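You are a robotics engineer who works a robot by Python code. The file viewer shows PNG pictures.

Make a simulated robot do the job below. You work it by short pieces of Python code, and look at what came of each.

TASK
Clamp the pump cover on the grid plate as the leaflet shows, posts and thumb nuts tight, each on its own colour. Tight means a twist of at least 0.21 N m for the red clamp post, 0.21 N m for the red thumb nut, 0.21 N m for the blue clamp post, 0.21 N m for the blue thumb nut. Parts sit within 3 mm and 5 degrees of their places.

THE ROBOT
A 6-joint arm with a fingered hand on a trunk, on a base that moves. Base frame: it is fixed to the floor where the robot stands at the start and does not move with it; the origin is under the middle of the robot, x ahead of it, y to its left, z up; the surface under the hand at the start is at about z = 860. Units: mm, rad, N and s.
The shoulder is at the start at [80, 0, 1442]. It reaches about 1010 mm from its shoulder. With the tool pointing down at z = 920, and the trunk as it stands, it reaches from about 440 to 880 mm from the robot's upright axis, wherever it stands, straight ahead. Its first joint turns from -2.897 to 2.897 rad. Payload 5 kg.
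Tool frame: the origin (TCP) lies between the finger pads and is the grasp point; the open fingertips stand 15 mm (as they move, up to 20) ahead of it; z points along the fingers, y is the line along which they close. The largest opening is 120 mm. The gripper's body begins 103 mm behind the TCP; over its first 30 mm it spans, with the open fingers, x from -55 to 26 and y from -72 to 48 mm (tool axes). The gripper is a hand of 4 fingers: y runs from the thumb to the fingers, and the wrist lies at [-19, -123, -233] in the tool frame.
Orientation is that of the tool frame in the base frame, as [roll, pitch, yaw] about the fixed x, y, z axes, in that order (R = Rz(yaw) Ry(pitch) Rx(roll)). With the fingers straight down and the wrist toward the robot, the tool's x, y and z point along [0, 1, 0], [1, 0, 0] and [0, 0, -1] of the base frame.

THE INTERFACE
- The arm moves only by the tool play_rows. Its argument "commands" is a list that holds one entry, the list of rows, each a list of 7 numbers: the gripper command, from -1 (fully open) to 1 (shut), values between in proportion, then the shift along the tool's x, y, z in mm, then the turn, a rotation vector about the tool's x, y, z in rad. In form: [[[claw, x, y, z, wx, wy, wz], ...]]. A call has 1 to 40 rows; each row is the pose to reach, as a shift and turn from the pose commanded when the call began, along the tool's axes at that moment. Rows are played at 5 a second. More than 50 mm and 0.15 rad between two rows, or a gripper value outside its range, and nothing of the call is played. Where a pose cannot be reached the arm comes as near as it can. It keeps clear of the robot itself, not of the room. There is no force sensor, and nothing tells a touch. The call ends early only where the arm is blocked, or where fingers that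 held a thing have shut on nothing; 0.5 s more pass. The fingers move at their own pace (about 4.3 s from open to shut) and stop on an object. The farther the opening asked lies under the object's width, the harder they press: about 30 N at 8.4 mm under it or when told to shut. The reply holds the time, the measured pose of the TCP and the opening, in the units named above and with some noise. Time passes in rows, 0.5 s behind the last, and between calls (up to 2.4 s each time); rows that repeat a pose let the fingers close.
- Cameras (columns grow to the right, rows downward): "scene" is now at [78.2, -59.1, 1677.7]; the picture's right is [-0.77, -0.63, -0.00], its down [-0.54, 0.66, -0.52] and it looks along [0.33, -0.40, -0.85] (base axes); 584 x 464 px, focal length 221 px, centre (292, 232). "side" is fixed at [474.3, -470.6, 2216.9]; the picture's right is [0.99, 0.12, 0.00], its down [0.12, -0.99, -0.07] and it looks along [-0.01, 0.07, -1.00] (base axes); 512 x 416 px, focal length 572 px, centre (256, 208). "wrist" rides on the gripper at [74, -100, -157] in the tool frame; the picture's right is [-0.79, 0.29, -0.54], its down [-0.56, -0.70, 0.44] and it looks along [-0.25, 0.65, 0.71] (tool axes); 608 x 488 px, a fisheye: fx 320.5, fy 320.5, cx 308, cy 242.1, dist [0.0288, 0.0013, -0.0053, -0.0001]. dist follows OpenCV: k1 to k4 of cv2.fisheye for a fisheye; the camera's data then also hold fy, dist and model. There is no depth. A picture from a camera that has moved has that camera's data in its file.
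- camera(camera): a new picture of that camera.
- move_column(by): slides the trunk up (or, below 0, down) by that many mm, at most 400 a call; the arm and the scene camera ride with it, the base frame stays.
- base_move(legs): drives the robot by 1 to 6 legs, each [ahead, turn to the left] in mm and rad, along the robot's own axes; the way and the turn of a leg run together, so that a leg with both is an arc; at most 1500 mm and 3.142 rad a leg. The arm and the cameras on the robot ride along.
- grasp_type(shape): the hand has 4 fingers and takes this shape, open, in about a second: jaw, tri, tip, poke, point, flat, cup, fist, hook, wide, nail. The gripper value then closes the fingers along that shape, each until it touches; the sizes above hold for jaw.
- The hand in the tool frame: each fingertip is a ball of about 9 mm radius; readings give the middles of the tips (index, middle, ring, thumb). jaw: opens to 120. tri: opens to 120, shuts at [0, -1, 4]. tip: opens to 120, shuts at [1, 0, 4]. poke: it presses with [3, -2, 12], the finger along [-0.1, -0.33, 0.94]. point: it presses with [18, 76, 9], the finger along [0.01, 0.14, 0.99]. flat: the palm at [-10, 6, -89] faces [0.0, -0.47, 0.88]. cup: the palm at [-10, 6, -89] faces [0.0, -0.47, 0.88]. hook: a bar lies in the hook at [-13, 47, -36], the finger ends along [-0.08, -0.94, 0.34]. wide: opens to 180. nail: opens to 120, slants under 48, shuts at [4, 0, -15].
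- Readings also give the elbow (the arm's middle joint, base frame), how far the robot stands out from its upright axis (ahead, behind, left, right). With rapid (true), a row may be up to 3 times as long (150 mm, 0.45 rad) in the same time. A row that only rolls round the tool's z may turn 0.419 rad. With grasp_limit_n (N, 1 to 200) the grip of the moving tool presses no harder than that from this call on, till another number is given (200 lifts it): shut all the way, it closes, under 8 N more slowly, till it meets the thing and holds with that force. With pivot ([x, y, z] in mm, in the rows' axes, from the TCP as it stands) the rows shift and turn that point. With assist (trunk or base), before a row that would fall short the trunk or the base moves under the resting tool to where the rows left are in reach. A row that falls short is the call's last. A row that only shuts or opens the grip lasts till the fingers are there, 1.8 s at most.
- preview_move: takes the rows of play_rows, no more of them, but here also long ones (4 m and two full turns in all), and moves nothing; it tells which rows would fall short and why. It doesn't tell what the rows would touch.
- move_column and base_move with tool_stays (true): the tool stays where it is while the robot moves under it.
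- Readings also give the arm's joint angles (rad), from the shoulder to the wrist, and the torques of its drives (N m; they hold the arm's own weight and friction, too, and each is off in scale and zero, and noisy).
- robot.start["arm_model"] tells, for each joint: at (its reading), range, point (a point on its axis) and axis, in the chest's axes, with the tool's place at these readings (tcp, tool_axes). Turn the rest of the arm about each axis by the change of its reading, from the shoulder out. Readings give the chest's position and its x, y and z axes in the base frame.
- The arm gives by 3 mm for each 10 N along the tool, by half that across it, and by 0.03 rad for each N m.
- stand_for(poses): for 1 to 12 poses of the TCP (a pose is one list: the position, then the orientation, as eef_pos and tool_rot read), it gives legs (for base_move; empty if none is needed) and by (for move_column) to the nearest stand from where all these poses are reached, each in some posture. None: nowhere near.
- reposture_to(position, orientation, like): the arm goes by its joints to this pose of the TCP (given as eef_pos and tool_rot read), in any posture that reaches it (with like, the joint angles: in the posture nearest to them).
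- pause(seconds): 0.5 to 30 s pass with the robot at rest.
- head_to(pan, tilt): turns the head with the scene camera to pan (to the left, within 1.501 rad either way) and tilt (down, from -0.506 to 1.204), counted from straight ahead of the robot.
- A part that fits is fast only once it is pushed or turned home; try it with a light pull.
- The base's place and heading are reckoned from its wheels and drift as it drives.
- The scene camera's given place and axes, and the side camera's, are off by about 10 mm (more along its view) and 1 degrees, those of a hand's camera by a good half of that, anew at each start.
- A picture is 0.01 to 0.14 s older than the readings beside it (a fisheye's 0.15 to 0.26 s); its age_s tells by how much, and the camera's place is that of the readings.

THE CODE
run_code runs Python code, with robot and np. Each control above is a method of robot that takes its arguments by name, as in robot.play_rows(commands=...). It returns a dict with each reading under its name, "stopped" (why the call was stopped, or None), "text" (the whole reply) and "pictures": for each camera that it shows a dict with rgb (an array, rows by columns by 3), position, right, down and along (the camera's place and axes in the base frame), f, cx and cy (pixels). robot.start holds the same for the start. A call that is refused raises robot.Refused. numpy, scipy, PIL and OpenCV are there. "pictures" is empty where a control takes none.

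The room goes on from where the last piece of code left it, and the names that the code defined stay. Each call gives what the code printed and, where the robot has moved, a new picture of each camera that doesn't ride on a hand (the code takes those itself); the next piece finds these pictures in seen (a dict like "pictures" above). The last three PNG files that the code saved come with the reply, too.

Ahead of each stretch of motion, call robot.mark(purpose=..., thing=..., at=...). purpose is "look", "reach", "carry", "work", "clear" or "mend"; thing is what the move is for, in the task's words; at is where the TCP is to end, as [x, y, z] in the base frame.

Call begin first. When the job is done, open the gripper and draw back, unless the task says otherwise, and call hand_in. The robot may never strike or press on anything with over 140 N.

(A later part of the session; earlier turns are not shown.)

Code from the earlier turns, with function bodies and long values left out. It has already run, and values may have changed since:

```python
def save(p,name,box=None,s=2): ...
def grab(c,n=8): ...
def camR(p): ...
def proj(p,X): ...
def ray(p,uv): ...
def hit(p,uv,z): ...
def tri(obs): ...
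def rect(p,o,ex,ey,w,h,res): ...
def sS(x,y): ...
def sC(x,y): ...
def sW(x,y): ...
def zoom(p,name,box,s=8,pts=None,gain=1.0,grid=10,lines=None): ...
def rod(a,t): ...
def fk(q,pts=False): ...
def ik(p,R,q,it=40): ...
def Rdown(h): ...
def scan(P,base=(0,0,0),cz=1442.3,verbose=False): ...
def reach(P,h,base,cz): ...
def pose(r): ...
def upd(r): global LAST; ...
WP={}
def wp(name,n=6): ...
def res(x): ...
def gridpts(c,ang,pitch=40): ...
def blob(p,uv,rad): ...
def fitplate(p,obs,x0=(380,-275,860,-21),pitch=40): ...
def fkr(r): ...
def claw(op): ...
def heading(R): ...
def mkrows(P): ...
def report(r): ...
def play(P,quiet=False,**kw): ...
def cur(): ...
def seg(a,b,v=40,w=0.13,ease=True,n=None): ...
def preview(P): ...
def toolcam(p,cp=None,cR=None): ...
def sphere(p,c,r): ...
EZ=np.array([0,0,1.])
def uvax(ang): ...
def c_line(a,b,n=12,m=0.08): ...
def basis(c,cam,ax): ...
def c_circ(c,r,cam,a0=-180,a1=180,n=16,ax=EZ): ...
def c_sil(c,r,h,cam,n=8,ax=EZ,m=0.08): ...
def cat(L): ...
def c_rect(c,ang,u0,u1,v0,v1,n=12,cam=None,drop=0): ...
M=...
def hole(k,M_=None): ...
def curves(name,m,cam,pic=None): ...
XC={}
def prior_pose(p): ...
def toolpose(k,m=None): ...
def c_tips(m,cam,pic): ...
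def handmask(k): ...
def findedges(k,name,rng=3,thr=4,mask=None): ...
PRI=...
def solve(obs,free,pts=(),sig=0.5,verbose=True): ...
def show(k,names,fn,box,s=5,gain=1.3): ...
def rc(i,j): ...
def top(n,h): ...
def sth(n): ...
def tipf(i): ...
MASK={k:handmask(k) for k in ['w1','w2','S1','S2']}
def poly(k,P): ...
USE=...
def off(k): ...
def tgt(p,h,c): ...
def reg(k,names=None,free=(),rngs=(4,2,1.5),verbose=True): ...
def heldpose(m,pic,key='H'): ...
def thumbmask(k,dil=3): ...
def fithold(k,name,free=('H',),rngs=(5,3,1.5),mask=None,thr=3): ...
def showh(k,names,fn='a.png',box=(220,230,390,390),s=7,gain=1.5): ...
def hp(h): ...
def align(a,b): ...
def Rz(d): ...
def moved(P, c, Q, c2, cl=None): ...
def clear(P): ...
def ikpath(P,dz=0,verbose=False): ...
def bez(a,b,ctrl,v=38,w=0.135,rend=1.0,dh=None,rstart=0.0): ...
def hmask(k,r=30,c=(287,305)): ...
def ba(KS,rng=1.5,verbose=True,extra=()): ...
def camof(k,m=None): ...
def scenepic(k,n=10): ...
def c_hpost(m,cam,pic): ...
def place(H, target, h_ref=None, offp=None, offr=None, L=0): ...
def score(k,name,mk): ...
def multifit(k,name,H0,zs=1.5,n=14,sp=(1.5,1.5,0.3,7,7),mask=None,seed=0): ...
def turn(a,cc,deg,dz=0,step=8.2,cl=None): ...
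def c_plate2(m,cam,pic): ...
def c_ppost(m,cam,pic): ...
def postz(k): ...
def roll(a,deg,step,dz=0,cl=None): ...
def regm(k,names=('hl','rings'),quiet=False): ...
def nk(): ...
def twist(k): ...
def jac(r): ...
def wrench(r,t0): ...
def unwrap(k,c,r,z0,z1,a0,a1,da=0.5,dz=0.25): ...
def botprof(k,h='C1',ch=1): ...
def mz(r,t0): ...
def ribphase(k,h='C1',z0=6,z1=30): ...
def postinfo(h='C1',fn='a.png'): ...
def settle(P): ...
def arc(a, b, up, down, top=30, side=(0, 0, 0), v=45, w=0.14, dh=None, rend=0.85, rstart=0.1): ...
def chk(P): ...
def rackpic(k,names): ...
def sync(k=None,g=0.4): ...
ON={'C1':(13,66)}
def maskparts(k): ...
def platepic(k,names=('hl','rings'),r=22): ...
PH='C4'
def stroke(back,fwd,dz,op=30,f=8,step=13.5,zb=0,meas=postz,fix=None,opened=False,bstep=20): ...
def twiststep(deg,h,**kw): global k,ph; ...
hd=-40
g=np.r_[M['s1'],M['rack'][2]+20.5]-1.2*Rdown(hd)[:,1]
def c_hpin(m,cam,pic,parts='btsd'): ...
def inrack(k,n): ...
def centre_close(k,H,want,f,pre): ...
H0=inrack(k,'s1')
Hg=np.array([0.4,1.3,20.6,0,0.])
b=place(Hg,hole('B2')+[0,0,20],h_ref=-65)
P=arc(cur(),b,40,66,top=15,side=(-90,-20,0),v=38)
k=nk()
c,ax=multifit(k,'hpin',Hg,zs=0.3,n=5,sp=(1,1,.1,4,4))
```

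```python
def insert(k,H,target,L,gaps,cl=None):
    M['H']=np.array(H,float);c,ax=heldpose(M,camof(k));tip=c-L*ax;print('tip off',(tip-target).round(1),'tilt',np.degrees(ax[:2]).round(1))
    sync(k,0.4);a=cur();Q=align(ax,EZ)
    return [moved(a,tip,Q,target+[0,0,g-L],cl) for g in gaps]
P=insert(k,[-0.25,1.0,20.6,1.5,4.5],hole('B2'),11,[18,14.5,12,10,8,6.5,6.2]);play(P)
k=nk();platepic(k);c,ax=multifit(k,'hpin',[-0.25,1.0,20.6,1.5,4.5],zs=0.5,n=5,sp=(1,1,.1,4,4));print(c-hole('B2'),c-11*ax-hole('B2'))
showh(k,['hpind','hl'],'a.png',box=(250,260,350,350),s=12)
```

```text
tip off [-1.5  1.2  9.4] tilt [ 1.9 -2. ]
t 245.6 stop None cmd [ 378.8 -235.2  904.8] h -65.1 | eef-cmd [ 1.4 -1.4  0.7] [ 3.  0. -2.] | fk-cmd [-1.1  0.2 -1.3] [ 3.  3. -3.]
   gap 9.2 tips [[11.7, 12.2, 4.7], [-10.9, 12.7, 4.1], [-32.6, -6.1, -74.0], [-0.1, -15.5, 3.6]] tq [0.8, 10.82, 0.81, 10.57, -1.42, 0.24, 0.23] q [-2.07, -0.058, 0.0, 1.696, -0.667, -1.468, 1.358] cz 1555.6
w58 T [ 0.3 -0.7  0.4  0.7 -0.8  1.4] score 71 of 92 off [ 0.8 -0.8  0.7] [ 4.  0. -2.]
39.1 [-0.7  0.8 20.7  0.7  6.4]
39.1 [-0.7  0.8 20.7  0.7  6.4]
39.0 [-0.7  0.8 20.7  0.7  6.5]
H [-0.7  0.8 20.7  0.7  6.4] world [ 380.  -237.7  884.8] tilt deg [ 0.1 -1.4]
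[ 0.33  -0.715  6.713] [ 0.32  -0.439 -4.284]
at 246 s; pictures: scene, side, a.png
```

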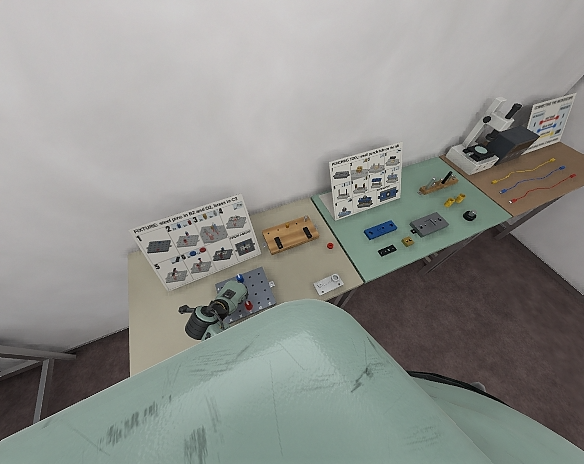

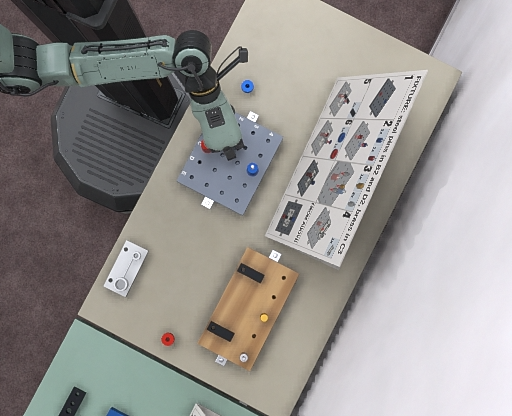

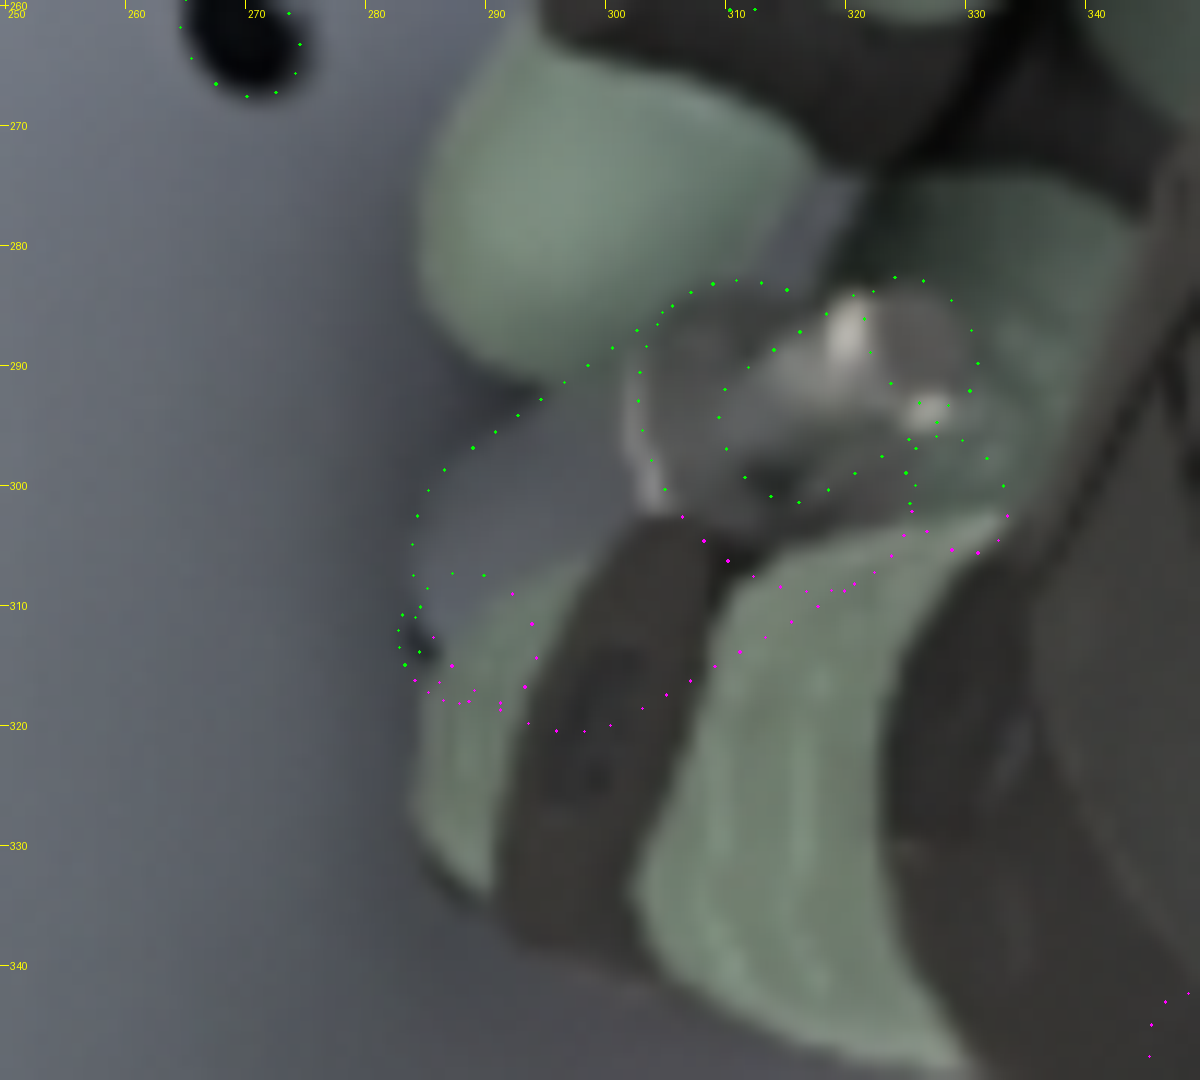

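```python
robot.mark(purpose='work',thing='steel pin',at=(hole('B2')+[0,0,20]).round(1).tolist())
p,R,cl=cur();play([(p+[-.2,.3,-z],R,cl) for z in (2,4.5,6.5,8,8.7)],grasp_limit_n=6)
k=nk();platepic(k)
def c_ppin(m,cam,pic,parts):
    q={'T':(hole(PH,m)+m['pz'][0]*EZ,Rdown(0))};return c_hpin(dict(m,H=np.zeros(5)),cam,q,parts)
XC['ppin']=lambda m,c,p:c_ppin(m,c,p,'bts');XC['pbr']=lambda m,c,p:c_ppin(m,c,p,'bT')
def pinz(k,h,name='ppin',mk=None):
    global PH
    PH=h;mk=thumbmask(k) if mk is None else mk;MASK[k+'h']=mk;sc=[]
    for z in np.arange(-2,12,0.5): M['pz']=np.array([z]);sc.append((score(k,name,mk),z))
    M['pz']=np.array([max(sc)[1]]);solve([findedges(k,name,1.5,mask=mk,thr=3)],['pz'],verbose=False);print(k,h,'pin gap',M['pz'].round(2),'score',round(score(k,name,mk)),'tcp height',(toolpose(k)[0]-hole(h)).round(1));return M['pz'][0]
pinz(k,'B2');showh(k,['ppin','hl'],'a.png',box=(250,260,350,350),s=12)
```

```text
t 246.8 stop None cmd [ 378.6 -234.9  896.1] h -65.1 | eef-cmd [0.1 0.1 1.7] [ 1. -3. -3.] | fk-cmd [-0.9  0.4  1.3] [ 2. -2. -4.]
   gap 9.7 tips [[11.2, 11.9, 4.6], [-10.6, 14.4, 4.2], [-34.0, -4.6, -77.8], [-0.3, -15.3, 2.8]] tq [0.1, 7.97, 0.74, 8.02, -0.28, 0.01, 0.15] q [-2.072, -0.058, 0.0, 1.676, -0.67, -1.45, 1.375] cz 1555.7
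w59 T [ 0.1 -0.5  0.2  0.4 -0.2  2. ] score 72 of 91 off [ 0.5 -0.9  1.8] [ 3. -3. -2.]
w59 B2 pin gap [0.72] score 32 tcp height [-0.5  1.1 19.9]
at 247 s; pictures: scene, side, a.png
```

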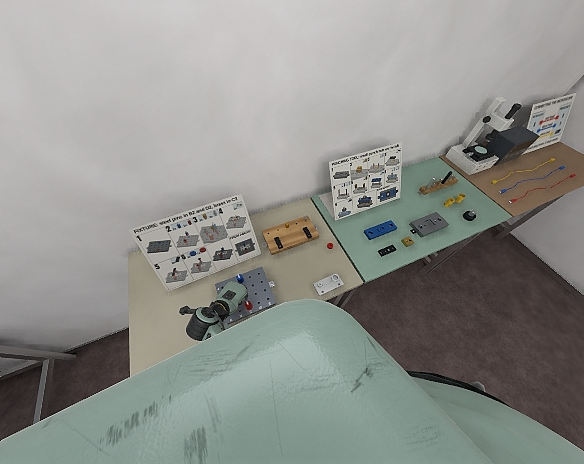

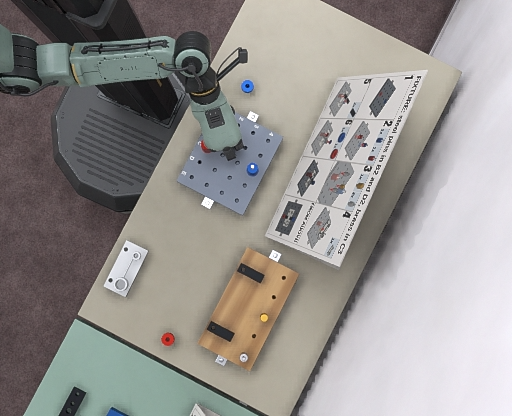

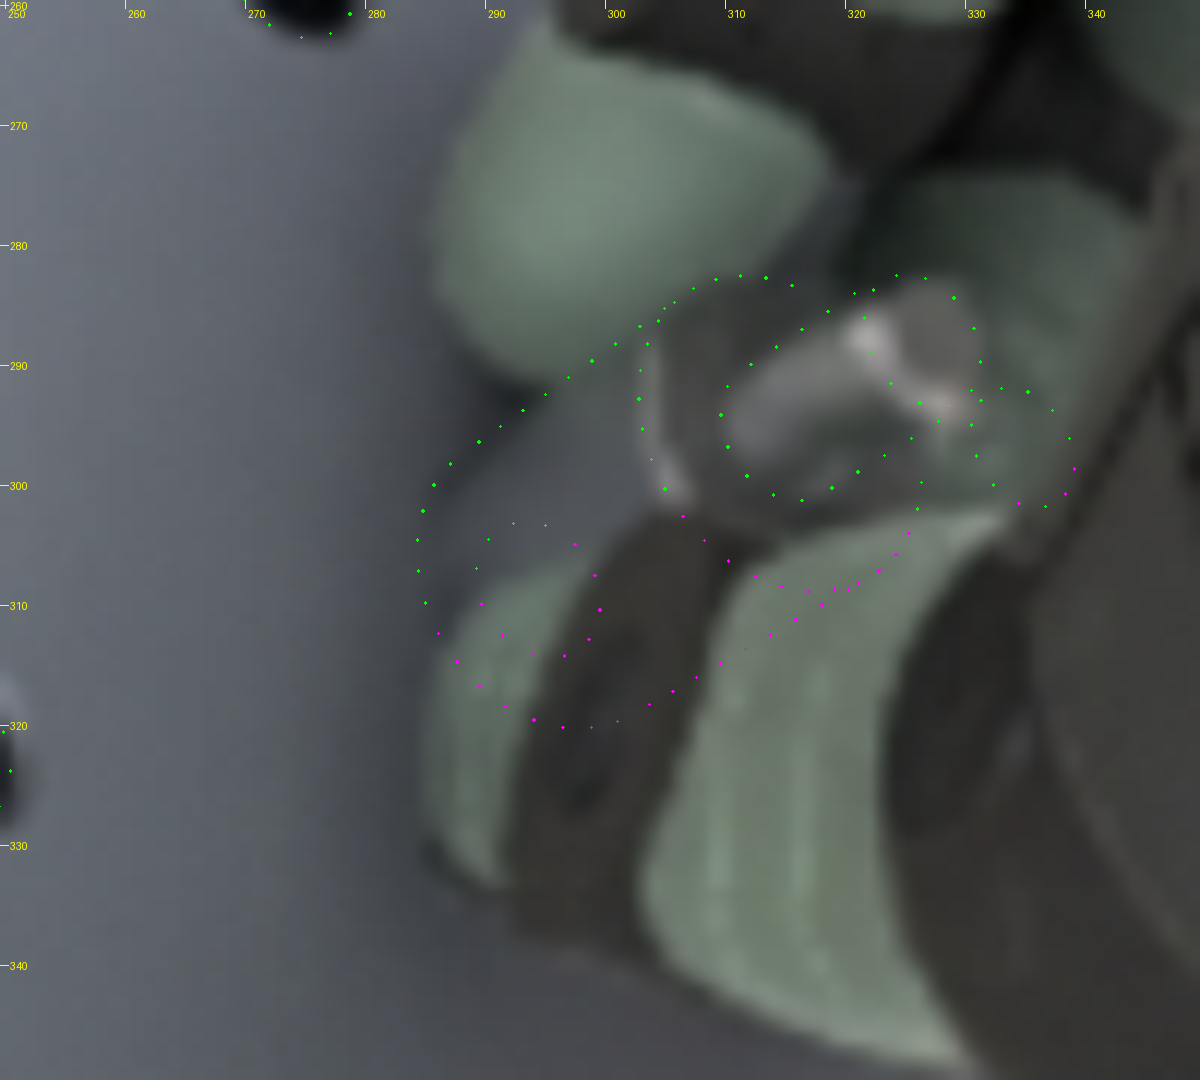

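```python
ON['B2']=(9,38)
def release_and_go(what,nxt,b,up,down,op,dz=1.5,rows=3,top=15,side=(0,0,0),dh=None,**kw):
    p,R,cl=cur();robot.mark(purpose='clear',thing=what,at=(p+[0,0,up]).round(1).tolist())
    play([(p+[0,0,dz*(i+1)/rows],R,claw(op)) for i in range(rows)],quiet=True)
    robot.mark(purpose='reach',thing=nxt,at=b[0].round(1).tolist())
    P=arc(cur(),b,up,down,top=top,side=side,dh=dh);chk(P);assert clear(P)>18
    return play(P,**kw)
hd=-46;g=np.r_[M['s2'],M['rack'][2]+20.5]-1.2*Rdown(hd)[:,1];b=(g+[0,0,2],Rdown(hd),claw(34))
P=arc(cur(),b,66,40,top=15);chk(P);preview(P+[(g-[0,0,1],Rdown(hd),0.5)]);
```

```text
20 rows; leaflet 82.8 ik 0.19
[[379, -235, 901, -65], [379, -235, 915, -65], [379, -235, 938, -64], [379, -236, 964, -63], [387, -277, 970, -61], [395, -320, 973, -60], [404, -364, 974, -59], [412, -407, 974, -57], [421, -451, 974, -56], [429, -494, 974, -54], [437, -537, 973, -53], [446, -581, 972, -51], [454, -624, 970, -50], [463, -667, 966, -48], [471, -709, 959, -47], [475, -730, 940, -46], [475, -730, 921, -46], [475, -730, 910, -46], [475, -730, 907, -46], [475, -730, 906, -46]]
every row is in reach
fingertips at the last pose, as now bent (base frame): [[490.0, -732.0, 898.0], [475.0, -748.0, 899.0], [446.0, -750.0, 980.0], [463.0, -720.0, 900.0]]
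at 247 s; pictures: scene, side
```

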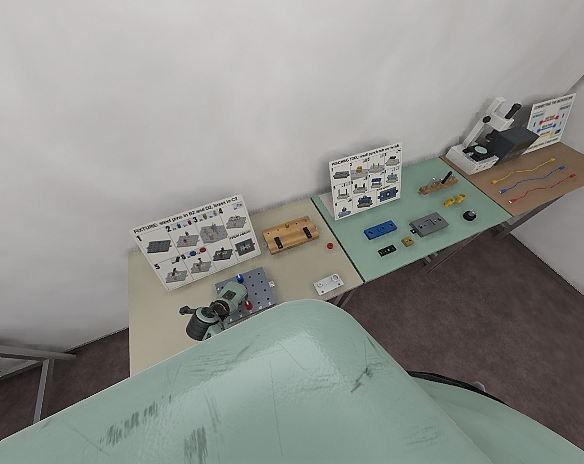

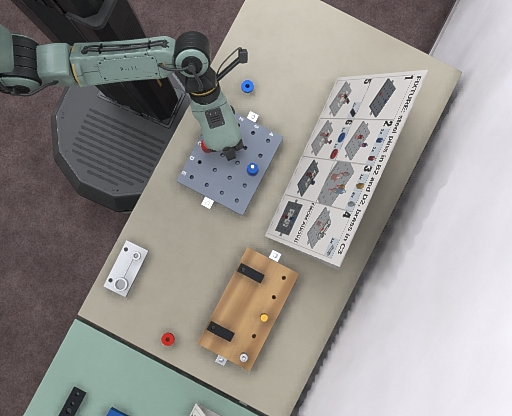

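```python
release_and_go('steel pin','steel pin',b,66,48,30)
k=nk();rackpic(k,['rack','st1','st2','br']);H0=inrack(k,'s2');print(H0)
M['H']=H0.copy();PRI['H']=(M['H'].copy(),np.array([1,1,.1,.1,.1]));fithold(k,'hpin',rngs=(2,1.5));del PRI['H']
showh(k,['hpin'],'a.png',box=(250,260,350,350),s=12)
```

```text
20 rows; leaflet 83.2 ik 0.2
[[379, -235, 903, -65], [379, -235, 917, -65], [379, -235, 940, -64], [379, -237, 966, -63], [387, -279, 972, -61], [396, -323, 974, -60], [404, -367, 975, -59], [413, -411, 976, -57], [421, -455, 976, -56], [430, -499, 976, -54], [439, -543, 975, -53], [447, -587, 974, -51], [456, -631, 972, -50], [464, -674, 969, -48], [472, -717, 963, -47], [475, -730, 940, -46], [475, -730, 921, -46], [475, -730, 910, -46], [475, -730, 907, -46], [475, -730, 906, -46]]
t 253.0 stop None cmd [ 475.  -730.4  906.3] h -46.0 | eef-cmd [-1.5  1.7 -1.2] [ 1.  1. -2.] | fk-cmd [-3.3  1.6 -2.5] [ 2.  2. -3.]
   gap 32.4 tips [[11.4, 26.5, 5.2], [-11.7, 26.0, 5.3], [-33.0, -8.0, -66.5], [0.4, -27.1, 4.2]] tq [1.53, 28.52, 1.18, 10.21, 0.17, 1.23, 0.18] q [-1.04, 0.831, 0.0, 0.325, 0.028, -0.513, -0.042] cz 1555.6
w60 T [ 1.  -0.1 -0.2  3.8  1.8  0.4] score 103 of 129 off [-1.1  0.9 -1.8] [ 6.  3. -2.]
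[ 0.146  2.773 20.709  0.252 -0.628]
H [ 0.38  2.58 20.69  0.26 -0.62] +- [0.09 0.11 0.1  0.1  0.1 ]
[('w60', 'hpin', 79, 0.35)]
world [ 475.86  -730.983  883.842] tilt deg [0.004 0.001]
at 253 s; pictures: scene, side, a.png
```

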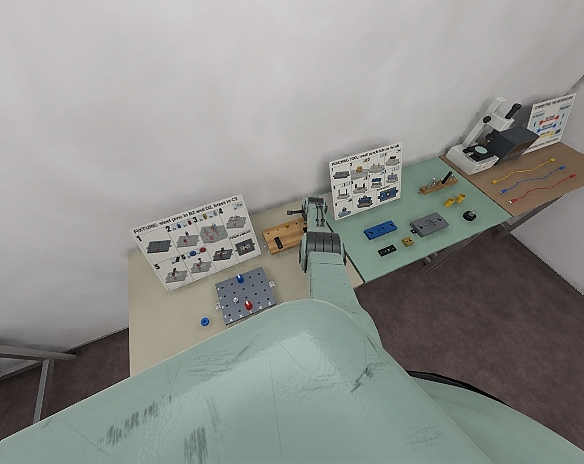

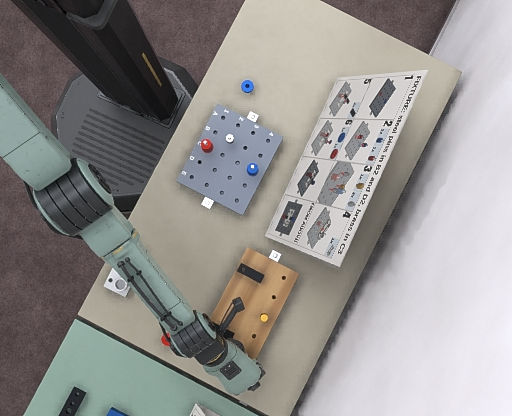

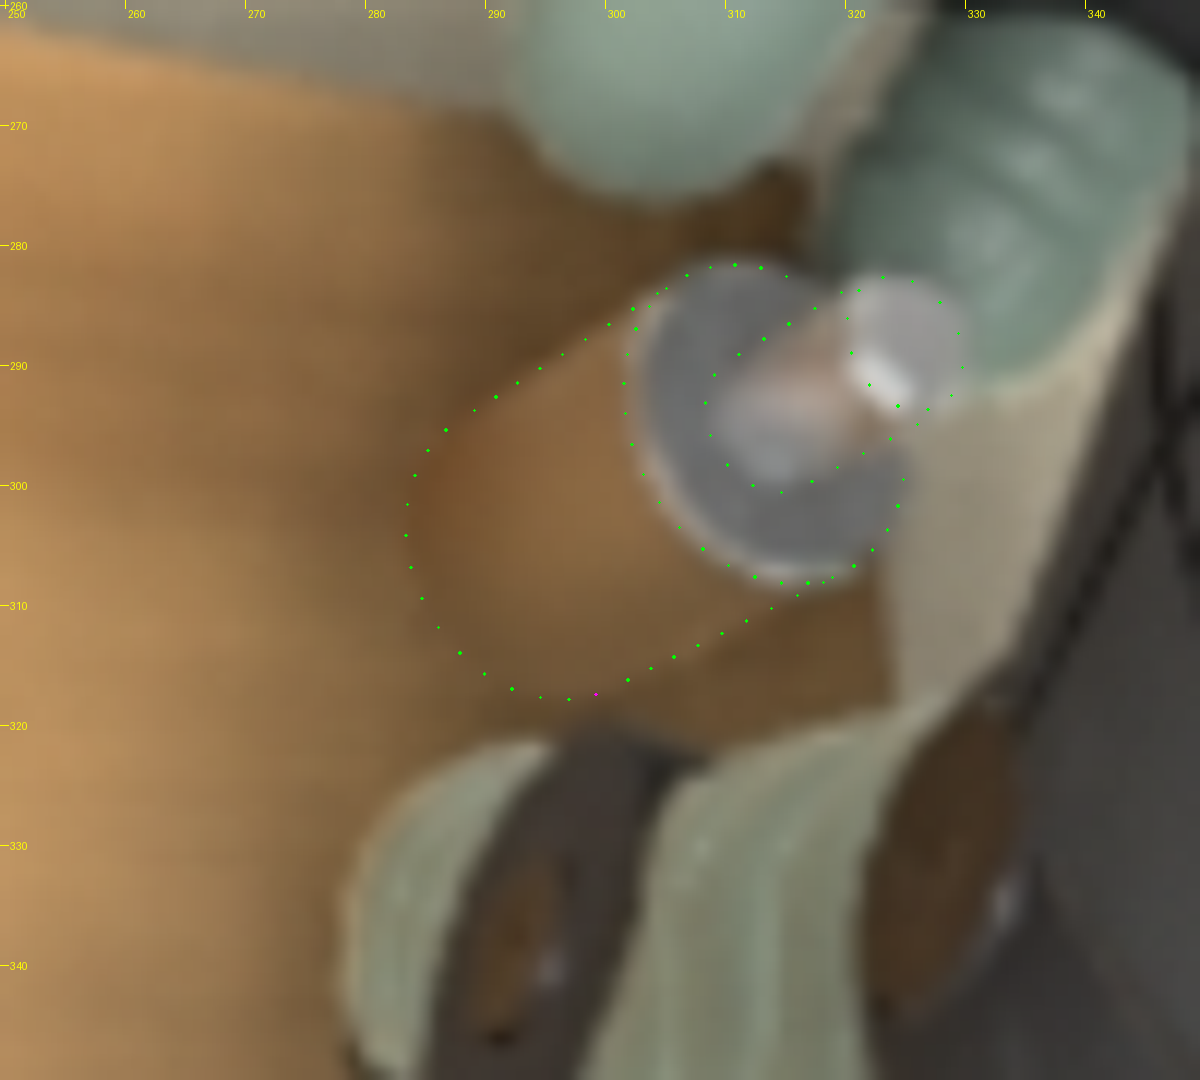

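```python
centre_close(k,M['H'],[0,1.3,20.4],4,20)
k=nk();rackpic(k,['rack','st1','st2','br']);Hg=inrack(k,'s2');print(Hg);kpick=k
assert 7<LAST['finger_gap']<14
sync(k);robot.mark(purpose='carry',thing='steel pin',at=(hole('D2')+[0,0,20.6]).round(1).tolist())
Hg=np.array([0,1.1,Hg[2],1,3.5])
b=place(Hg,hole('D2')+[0,0,19],h_ref=25)
P=arc(cur(),b,34,25,top=22,v=38);chk(P);assert clear(P)>18
play(P)
k=nk();platepic(k);c,ax=multifit(k,'hpin',Hg,zs=0.3,n=5,sp=(1,1,.1,4,4));print(c-hole('D2'),c-11*ax-hole('D2'))
showh(k,['hpind','hl'],'a.png',box=(250,260,350,350),s=12);zoom(WP[kpick],'b.png',(250,260,350,350),12,gain=1.6)
pinz(k,'B2',mk=np.zeros((488,608),np.uint8));show(k,['hl','ppin'],'c.png',(150,150,400,400),4)
```

```text
t 255.3 stop None cmd [ 475.  -730.2  904.2] h -46.1 | eef-cmd [ 0.8 -0.6 -0. ] [ 2.  2. -3.] | fk-cmd [-0.4 -0.6  1.1] [ 2.  1. -3.]
   gap 11.8 tips [[11.2, 13.0, 5.3], [-11.3, 12.1, 3.2], [-32.9, -8.1, -70.9], [0.7, -15.9, 2.5]] tq [0.96, 29.85, 0.93, 9.64, 0.09, 1.33, 0.19] q [-1.04, 0.894, 0.0, 0.195, 0.031, -0.445, -0.045] cz 1555.4
w61 T [ 0.3 -0.2 -0.2  2.6  2.4  1.6] score 97 of 122 off [ 0.5 -0.9  0.3] [ 5.  3. -1.]
[ 0.055  0.46  20.739  0.145 -0.622]
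19 rows; leaflet 78.1 ik -1.47
[[476, -731, 909, -46], [476, -731, 921, -45], [475, -731, 940, -41], [467, -703, 952, -36], [457, -668, 956, -31], [446, -632, 959, -25], [435, -597, 960, -20], [425, -561, 961, -14], [414, -525, 962, -8], [403, -489, 962, -2], [393, -454, 961, 4], [382, -418, 960, 9], [371, -382, 958, 15], [361, -347, 955, 19], [351, -315, 946, 24], [351, -313, 930, 25], [351, -313, 921, 25], [351, -313, 918, 25], [351, -313, 918, 25]]
t 259.4 stop None cmd [ 350.5 -313.1  917.8] h 25.0 | eef-cmd [ 1.  -0.3 -0.3] [-3.  2. -1.] | fk-cmd [1.2 1.1 0.3] [-4.  1. -1.]
   gap 10.6 tips [[12.7, 12.5, 5.3], [-11.3, 12.1, 3.2], [-33.0, -6.2, -72.7], [0.7, -15.9, 2.5]] tq [0.99, 10.44, 0.8, 11.06, 1.35, 0.6, 0.19] q [-1.283, -0.086, 0.0, 1.77, 0.586, -1.335, -1.056] cz 1555.9
w62 T [ 0.5  0.   0.3  0.5 -0.4  1.5] score 95 of 126 off [1.5 0.2 0.5] [-2.  1.  0.]
40.6 [ 0.5  0.8 20.7  0.1  4. ]
40.3 [ 0.5  0.9 20.7  0.1  3.6]
40.3 [ 0.5  0.9 20.7  0.1  3.7]
H [ 0.5  0.9 20.7  0.1  3.8] world [ 353.2 -311.6  897.7] tilt deg [ 0.4 -0.3]
[ 1.051  0.498 19.588] [0.965 0.548 8.588]
w62 B2 pin gap [0.87] score 50 tcp height [-27.6 -75.9  40.2]
at 259 s; pictures: scene, side, a.png, b.png, c.png
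```

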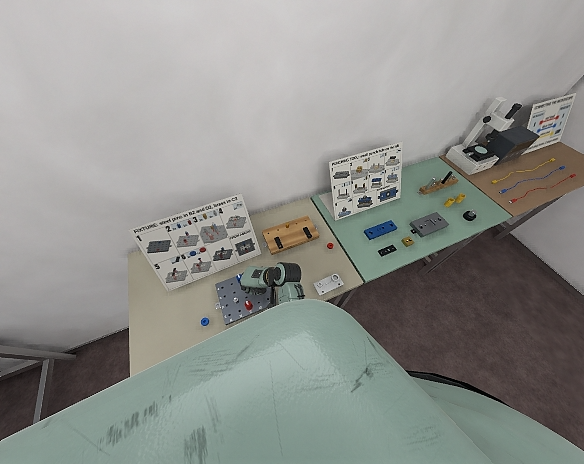

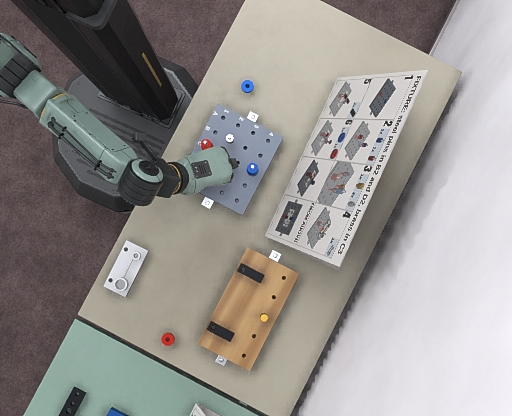

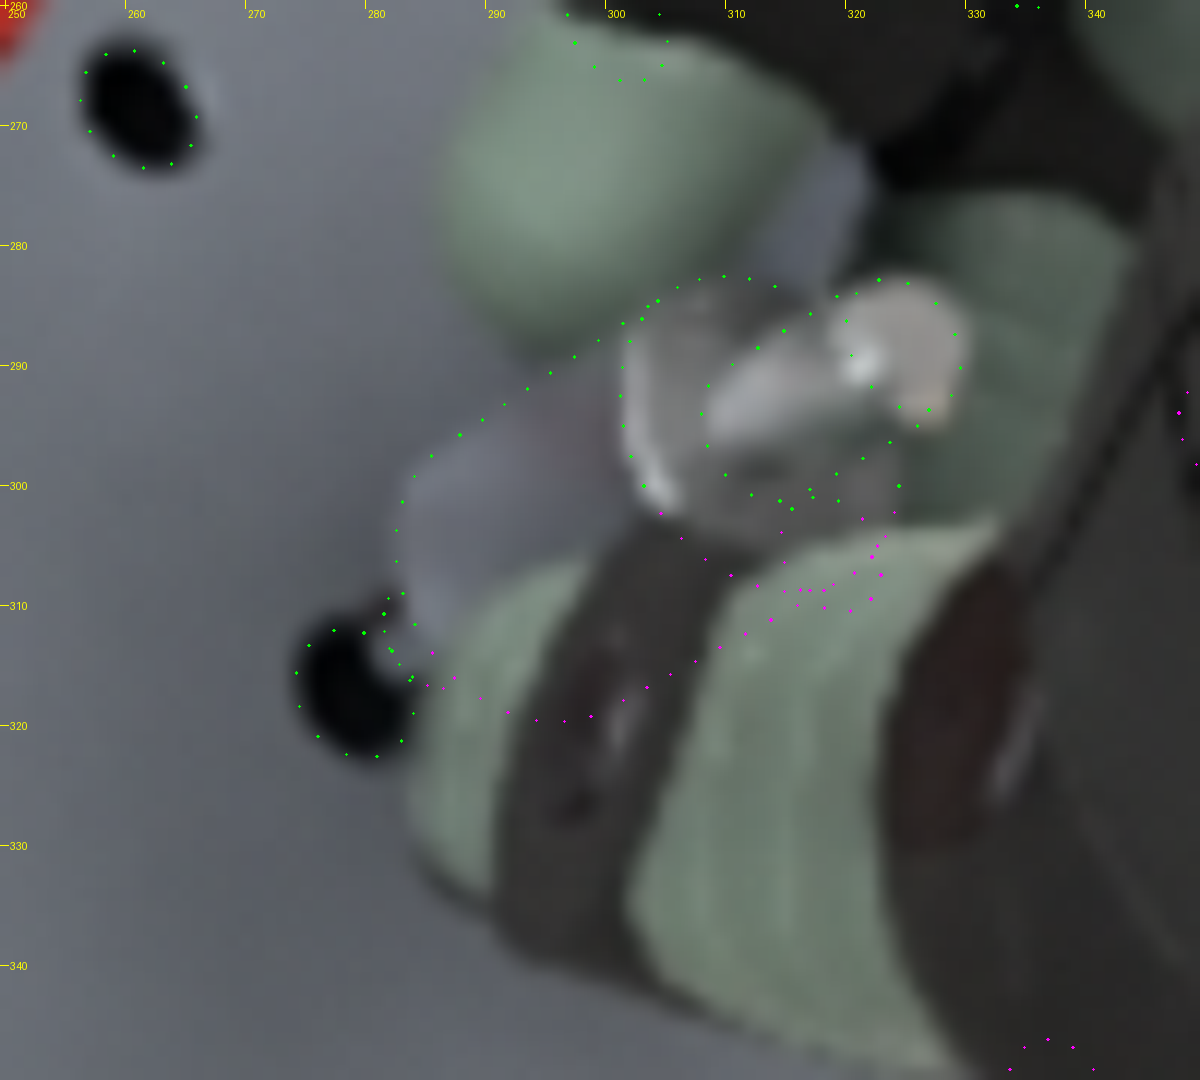

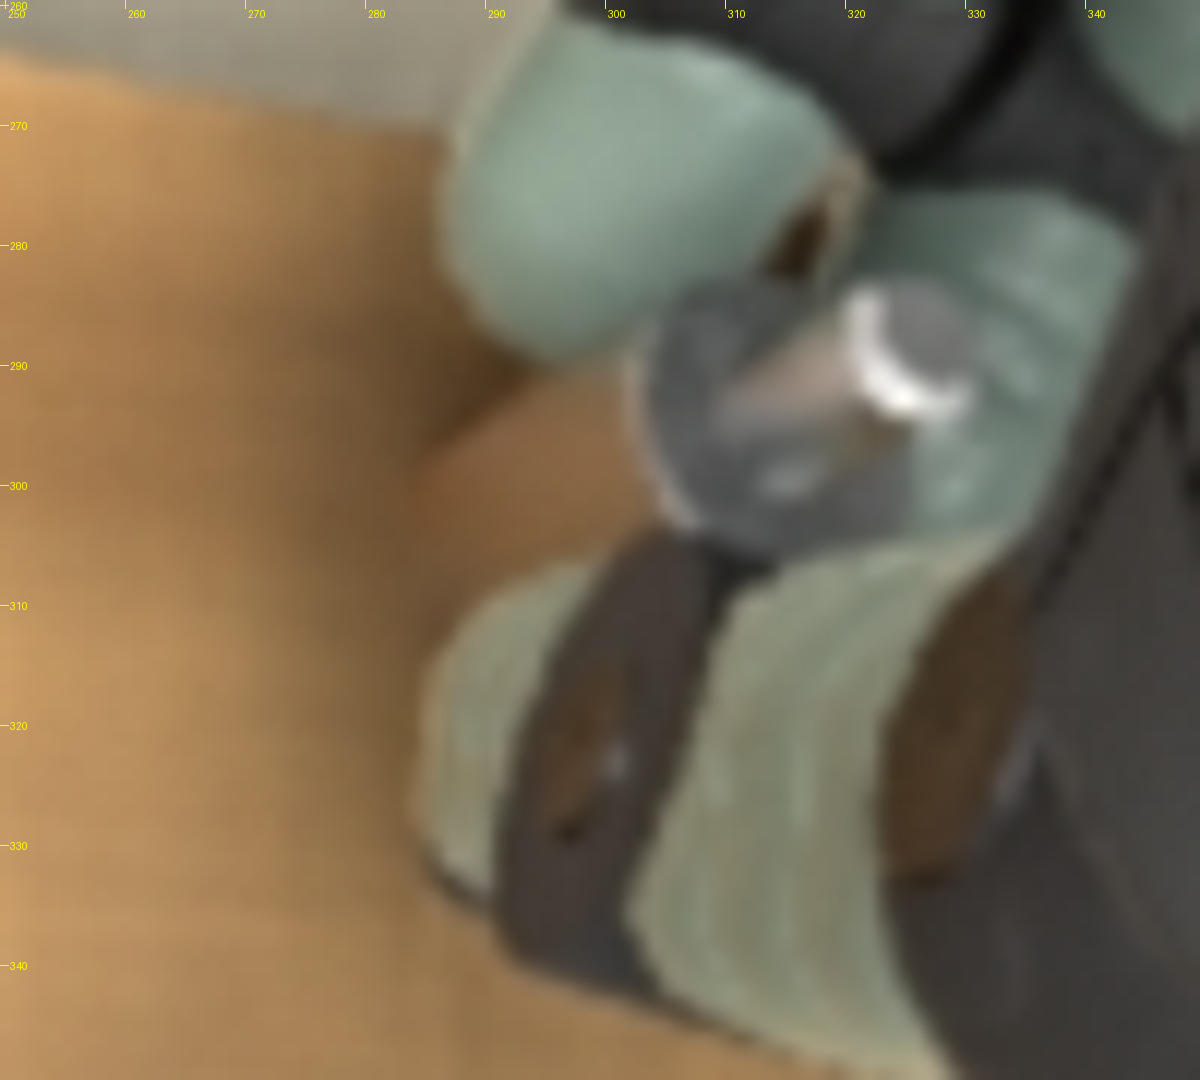

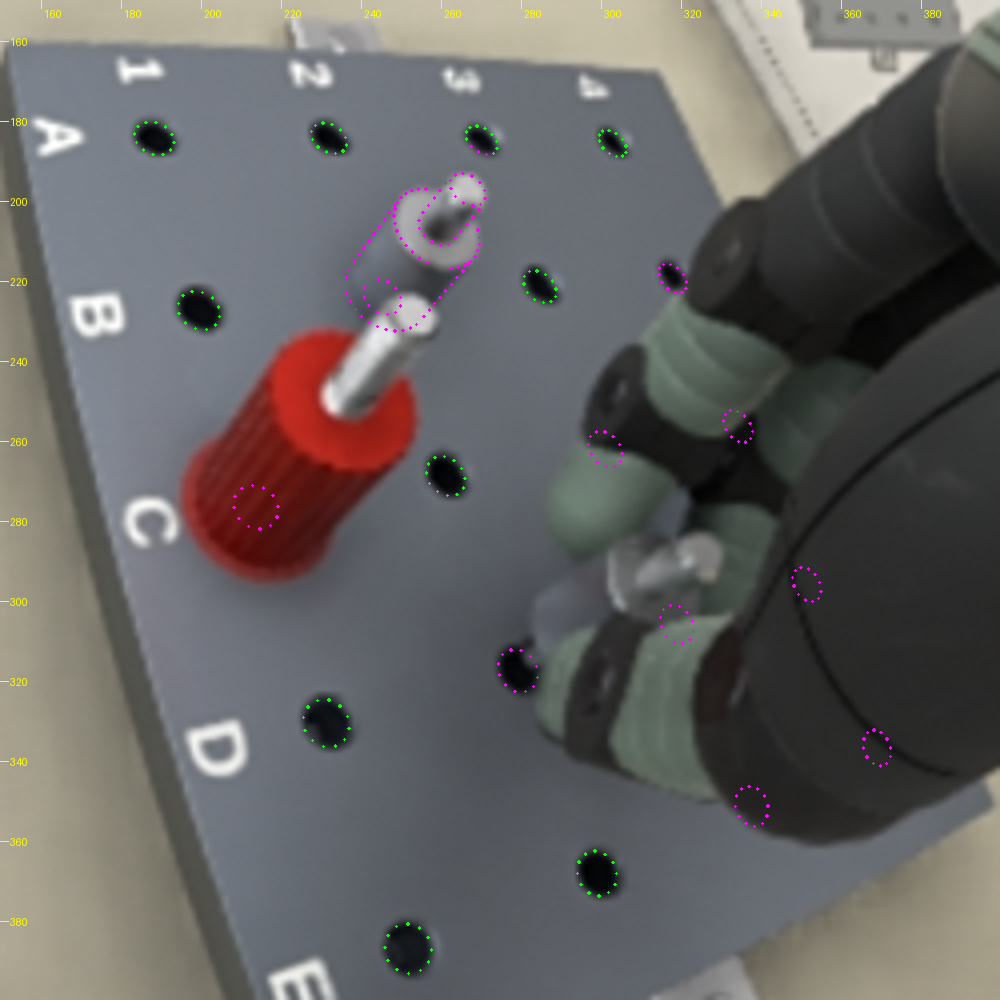

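```python
def put_pin(k,H,h,what,name='ppin'):
    P=insert(k,H,hole(h),12,[17.5,14.5,12.2,10.2,8.5,7.3,7]);play(P)
    k=nk();platepic(k);lag=off(k)[0][2];z=pinz(k,h,name)
    if lag>1.6 or z>9.5: print('NOT ENTERING');showh(k,[name,'hl'],'a.png',box=(250,260,350,350),s=12);return k,False
    robot.mark(purpose='work',thing=what,at=(hole(h)+[0,0,20]).round(1).tolist())
    p,R,cl=cur();play([(p+[0,0,-z],R,cl) for z in (2,4.5,7,8.8,9.7)],grasp_limit_n=6)
    k=nk();platepic(k);pinz(k,h,name);showh(k,[name,'hl'],'a.png',box=(250,260,350,350),s=12);return k,True
k,ok=put_pin(k,[0.5,1.1,20.7,0.1,3.0],'D2','steel pin')
```

```text
tip off [1.2 0.7 7.6] tilt [ 0.  -0.5]
t 261.0 stop None cmd [ 350.8 -313.3  905.7] h 25.0 | eef-cmd [-0.1  0.2 -1.2] [-5. -1. -0.] | fk-cmd [-0.4  1.1 -1.2] [-5.  2. -0.]
   gap 9.9 tips [[10.5, 13.1, 5.6], [-11.3, 12.1, 3.2], [-32.8, -7.1, -72.5], [1.3, -16.1, 3.6]] tq [0.82, 10.63, 0.5, 10.45, 1.1, 0.47, 0.19] q [-1.286, -0.091, 0.0, 1.738, 0.583, -1.299, -1.079] cz 1555.9
w63 T [-0.4 -0.1  0.6  1.  -1.2  0.2] score 91 of 121 off [-0.9 -0.  -0.2] [-4. -0. -0.]
w63 D2 pin gap [5.52] score 37 tcp height [-2.2 -1.2 27.4]
t 262.3 stop None cmd [ 350.8 -313.3  896. ] h 25.0 | eef-cmd [-0.3 -0.4  1.4] [-6. -4. -2.] | fk-cmd [1.2 0.6 1.9] [-6. -4. -2.]
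   gap 9.4 tips [[11.8, 14.3, 4.8], [-12.4, 11.8, 5.4], [-32.8, -5.9, -75.8], [1.7, -14.8, 3.3]] tq [1.62, 7.09, 0.63, 8.66, 0.06, -0.08, 0.11] q [-1.285, -0.089, 0.0, 1.714, 0.59, -1.276, -1.094] cz 1556.0
w64 T [-0.7 -0.4  0.2  0.9  0.3  0.3] score 81 of 109 off [-0.3 -0.7  2. ] [-4. -3. -2.]
w64 D2 pin gap [0.7] score 30 tcp height [-1.7 -1.9 19.9]
at 262 s; pictures: scene, side, a.png
```

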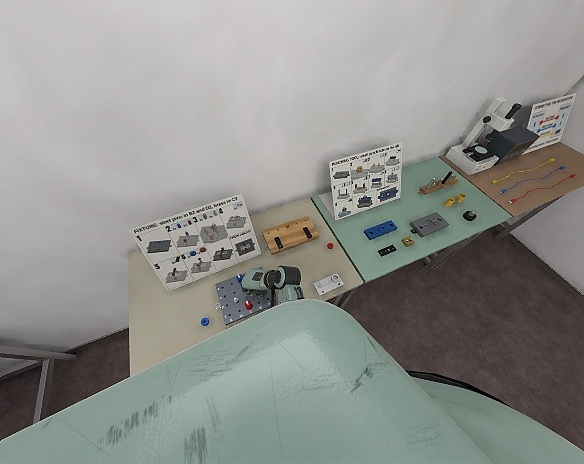

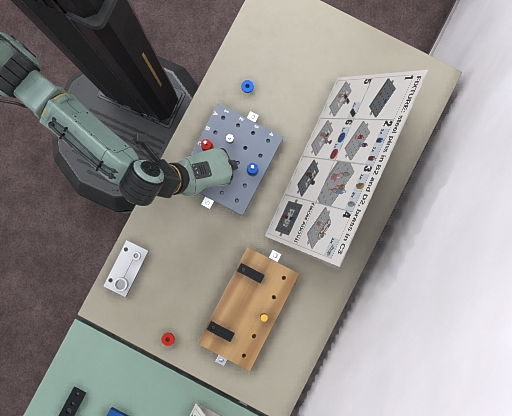

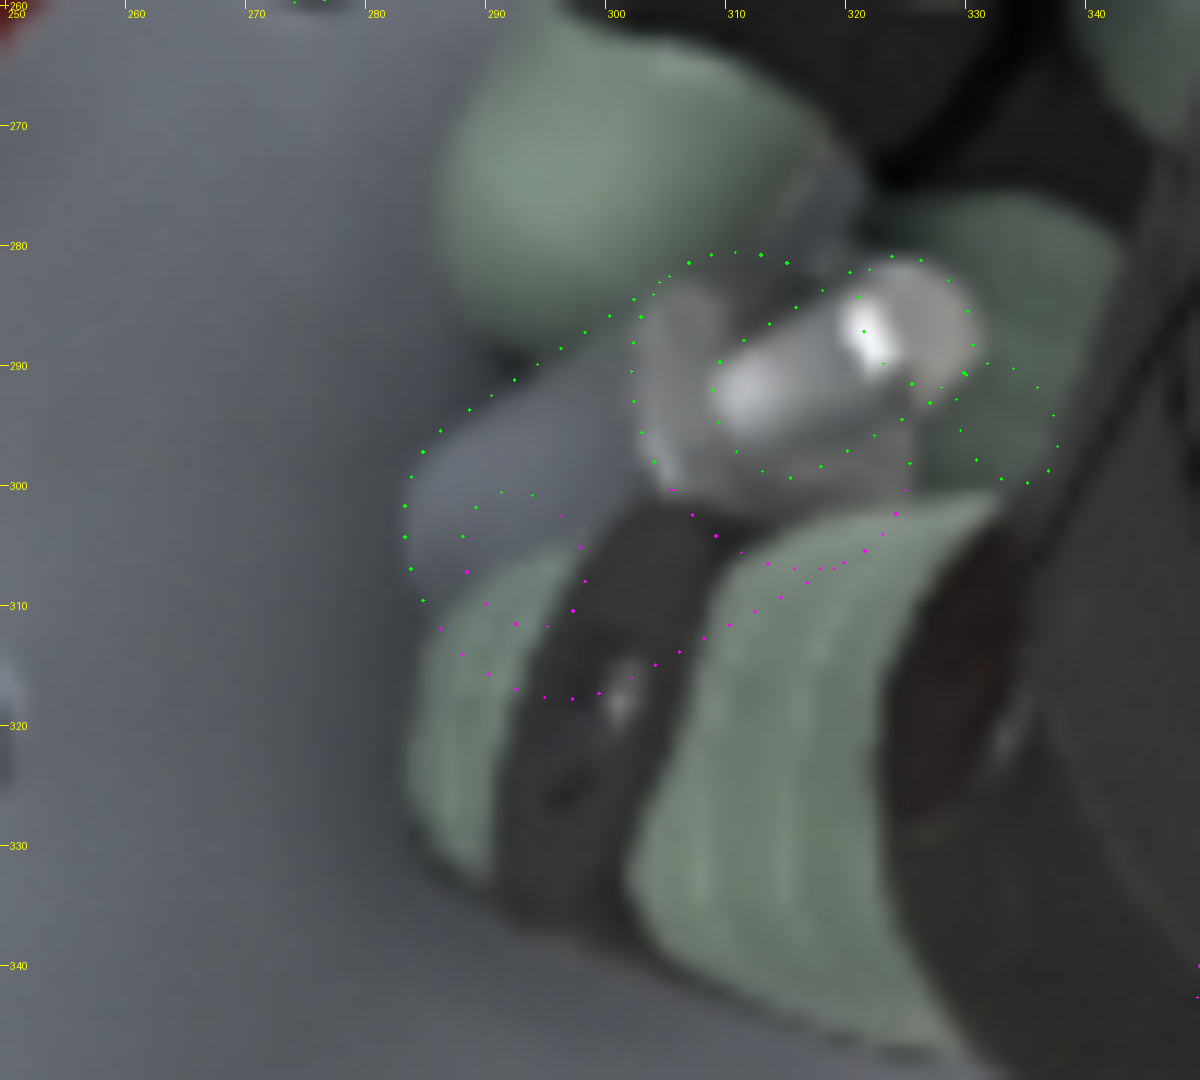

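```python
ON['D2']=(9,38)
hd=-55;g=np.r_[M['br'],M['rack'][2]+20.5]-1.2*Rdown(hd)[:,1];b=(g+[0,0,2],Rdown(hd),claw(34))
release_and_go('steel pin','brass pin',b,44,36,30,top=20)
k=nk();rackpic(k,['rack','st1','st2']);H0=inrack(k,'br');print(H0)
M['H']=H0.copy();PRI['H']=(M['H'].copy(),np.array([1,1,.1,.1,.1]));fithold(k,'hbr',rngs=(2,1.5));del PRI['H']
showh(k,['hbr'],'a.png',box=(250,260,350,350),s=12)
```

```text
16 rows; leaflet 55.8 ik 0.68
[[351, -313, 903, 25], [351, -313, 916, 22], [351, -313, 938, 16], [364, -340, 953, 9], [383, -378, 957, 2], [402, -416, 959, -6], [421, -455, 960, -14], [440, -494, 960, -22], [459, -532, 959, -30], [478, -571, 957, -37], [497, -609, 953, -44], [510, -636, 939, -51], [510, -636, 921, -55], [510, -636, 910, -55], [510, -636, 907, -55], [510, -636, 906, -55]]
t 267.5 stop None cmd [ 509.8 -635.9  906.3] h -55.0 | eef-cmd [-0.9 -0.6  0.3] [-3. -7.  1.] | fk-cmd [-0.7  0.8  0.3] [-3. -6.  2.]
   gap 33.5 tips [[10.4, 26.1, 4.7], [-11.3, 26.6, 5.2], [-32.4, -7.2, -66.6], [0.2, -27.0, 2.8]] tq [1.24, 25.87, 0.68, 10.78, -0.28, 1.22, 0.18] q [-1.225, 0.579, 0.0, 0.817, -0.265, -0.785, 0.445] cz 1555.9
w65 T [-0.1  1.2  0.5  1.3  1.   0.9] score 87 of 101 off [-0.9  0.8  0.8] [-2. -6.  3.]
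[ 0.188  2.283 23.286  0.378  0.456]
H [ 0.36  1.95 23.3   0.4   0.44] +- [0.09 0.12 0.1  0.1  0.1 ]
[('w65', 'hbr', 59, 0.28)]
world [ 510.47  -636.466  883.807] tilt deg [0.004 0.015]
at 267 s; pictures: scene, side, a.png
```

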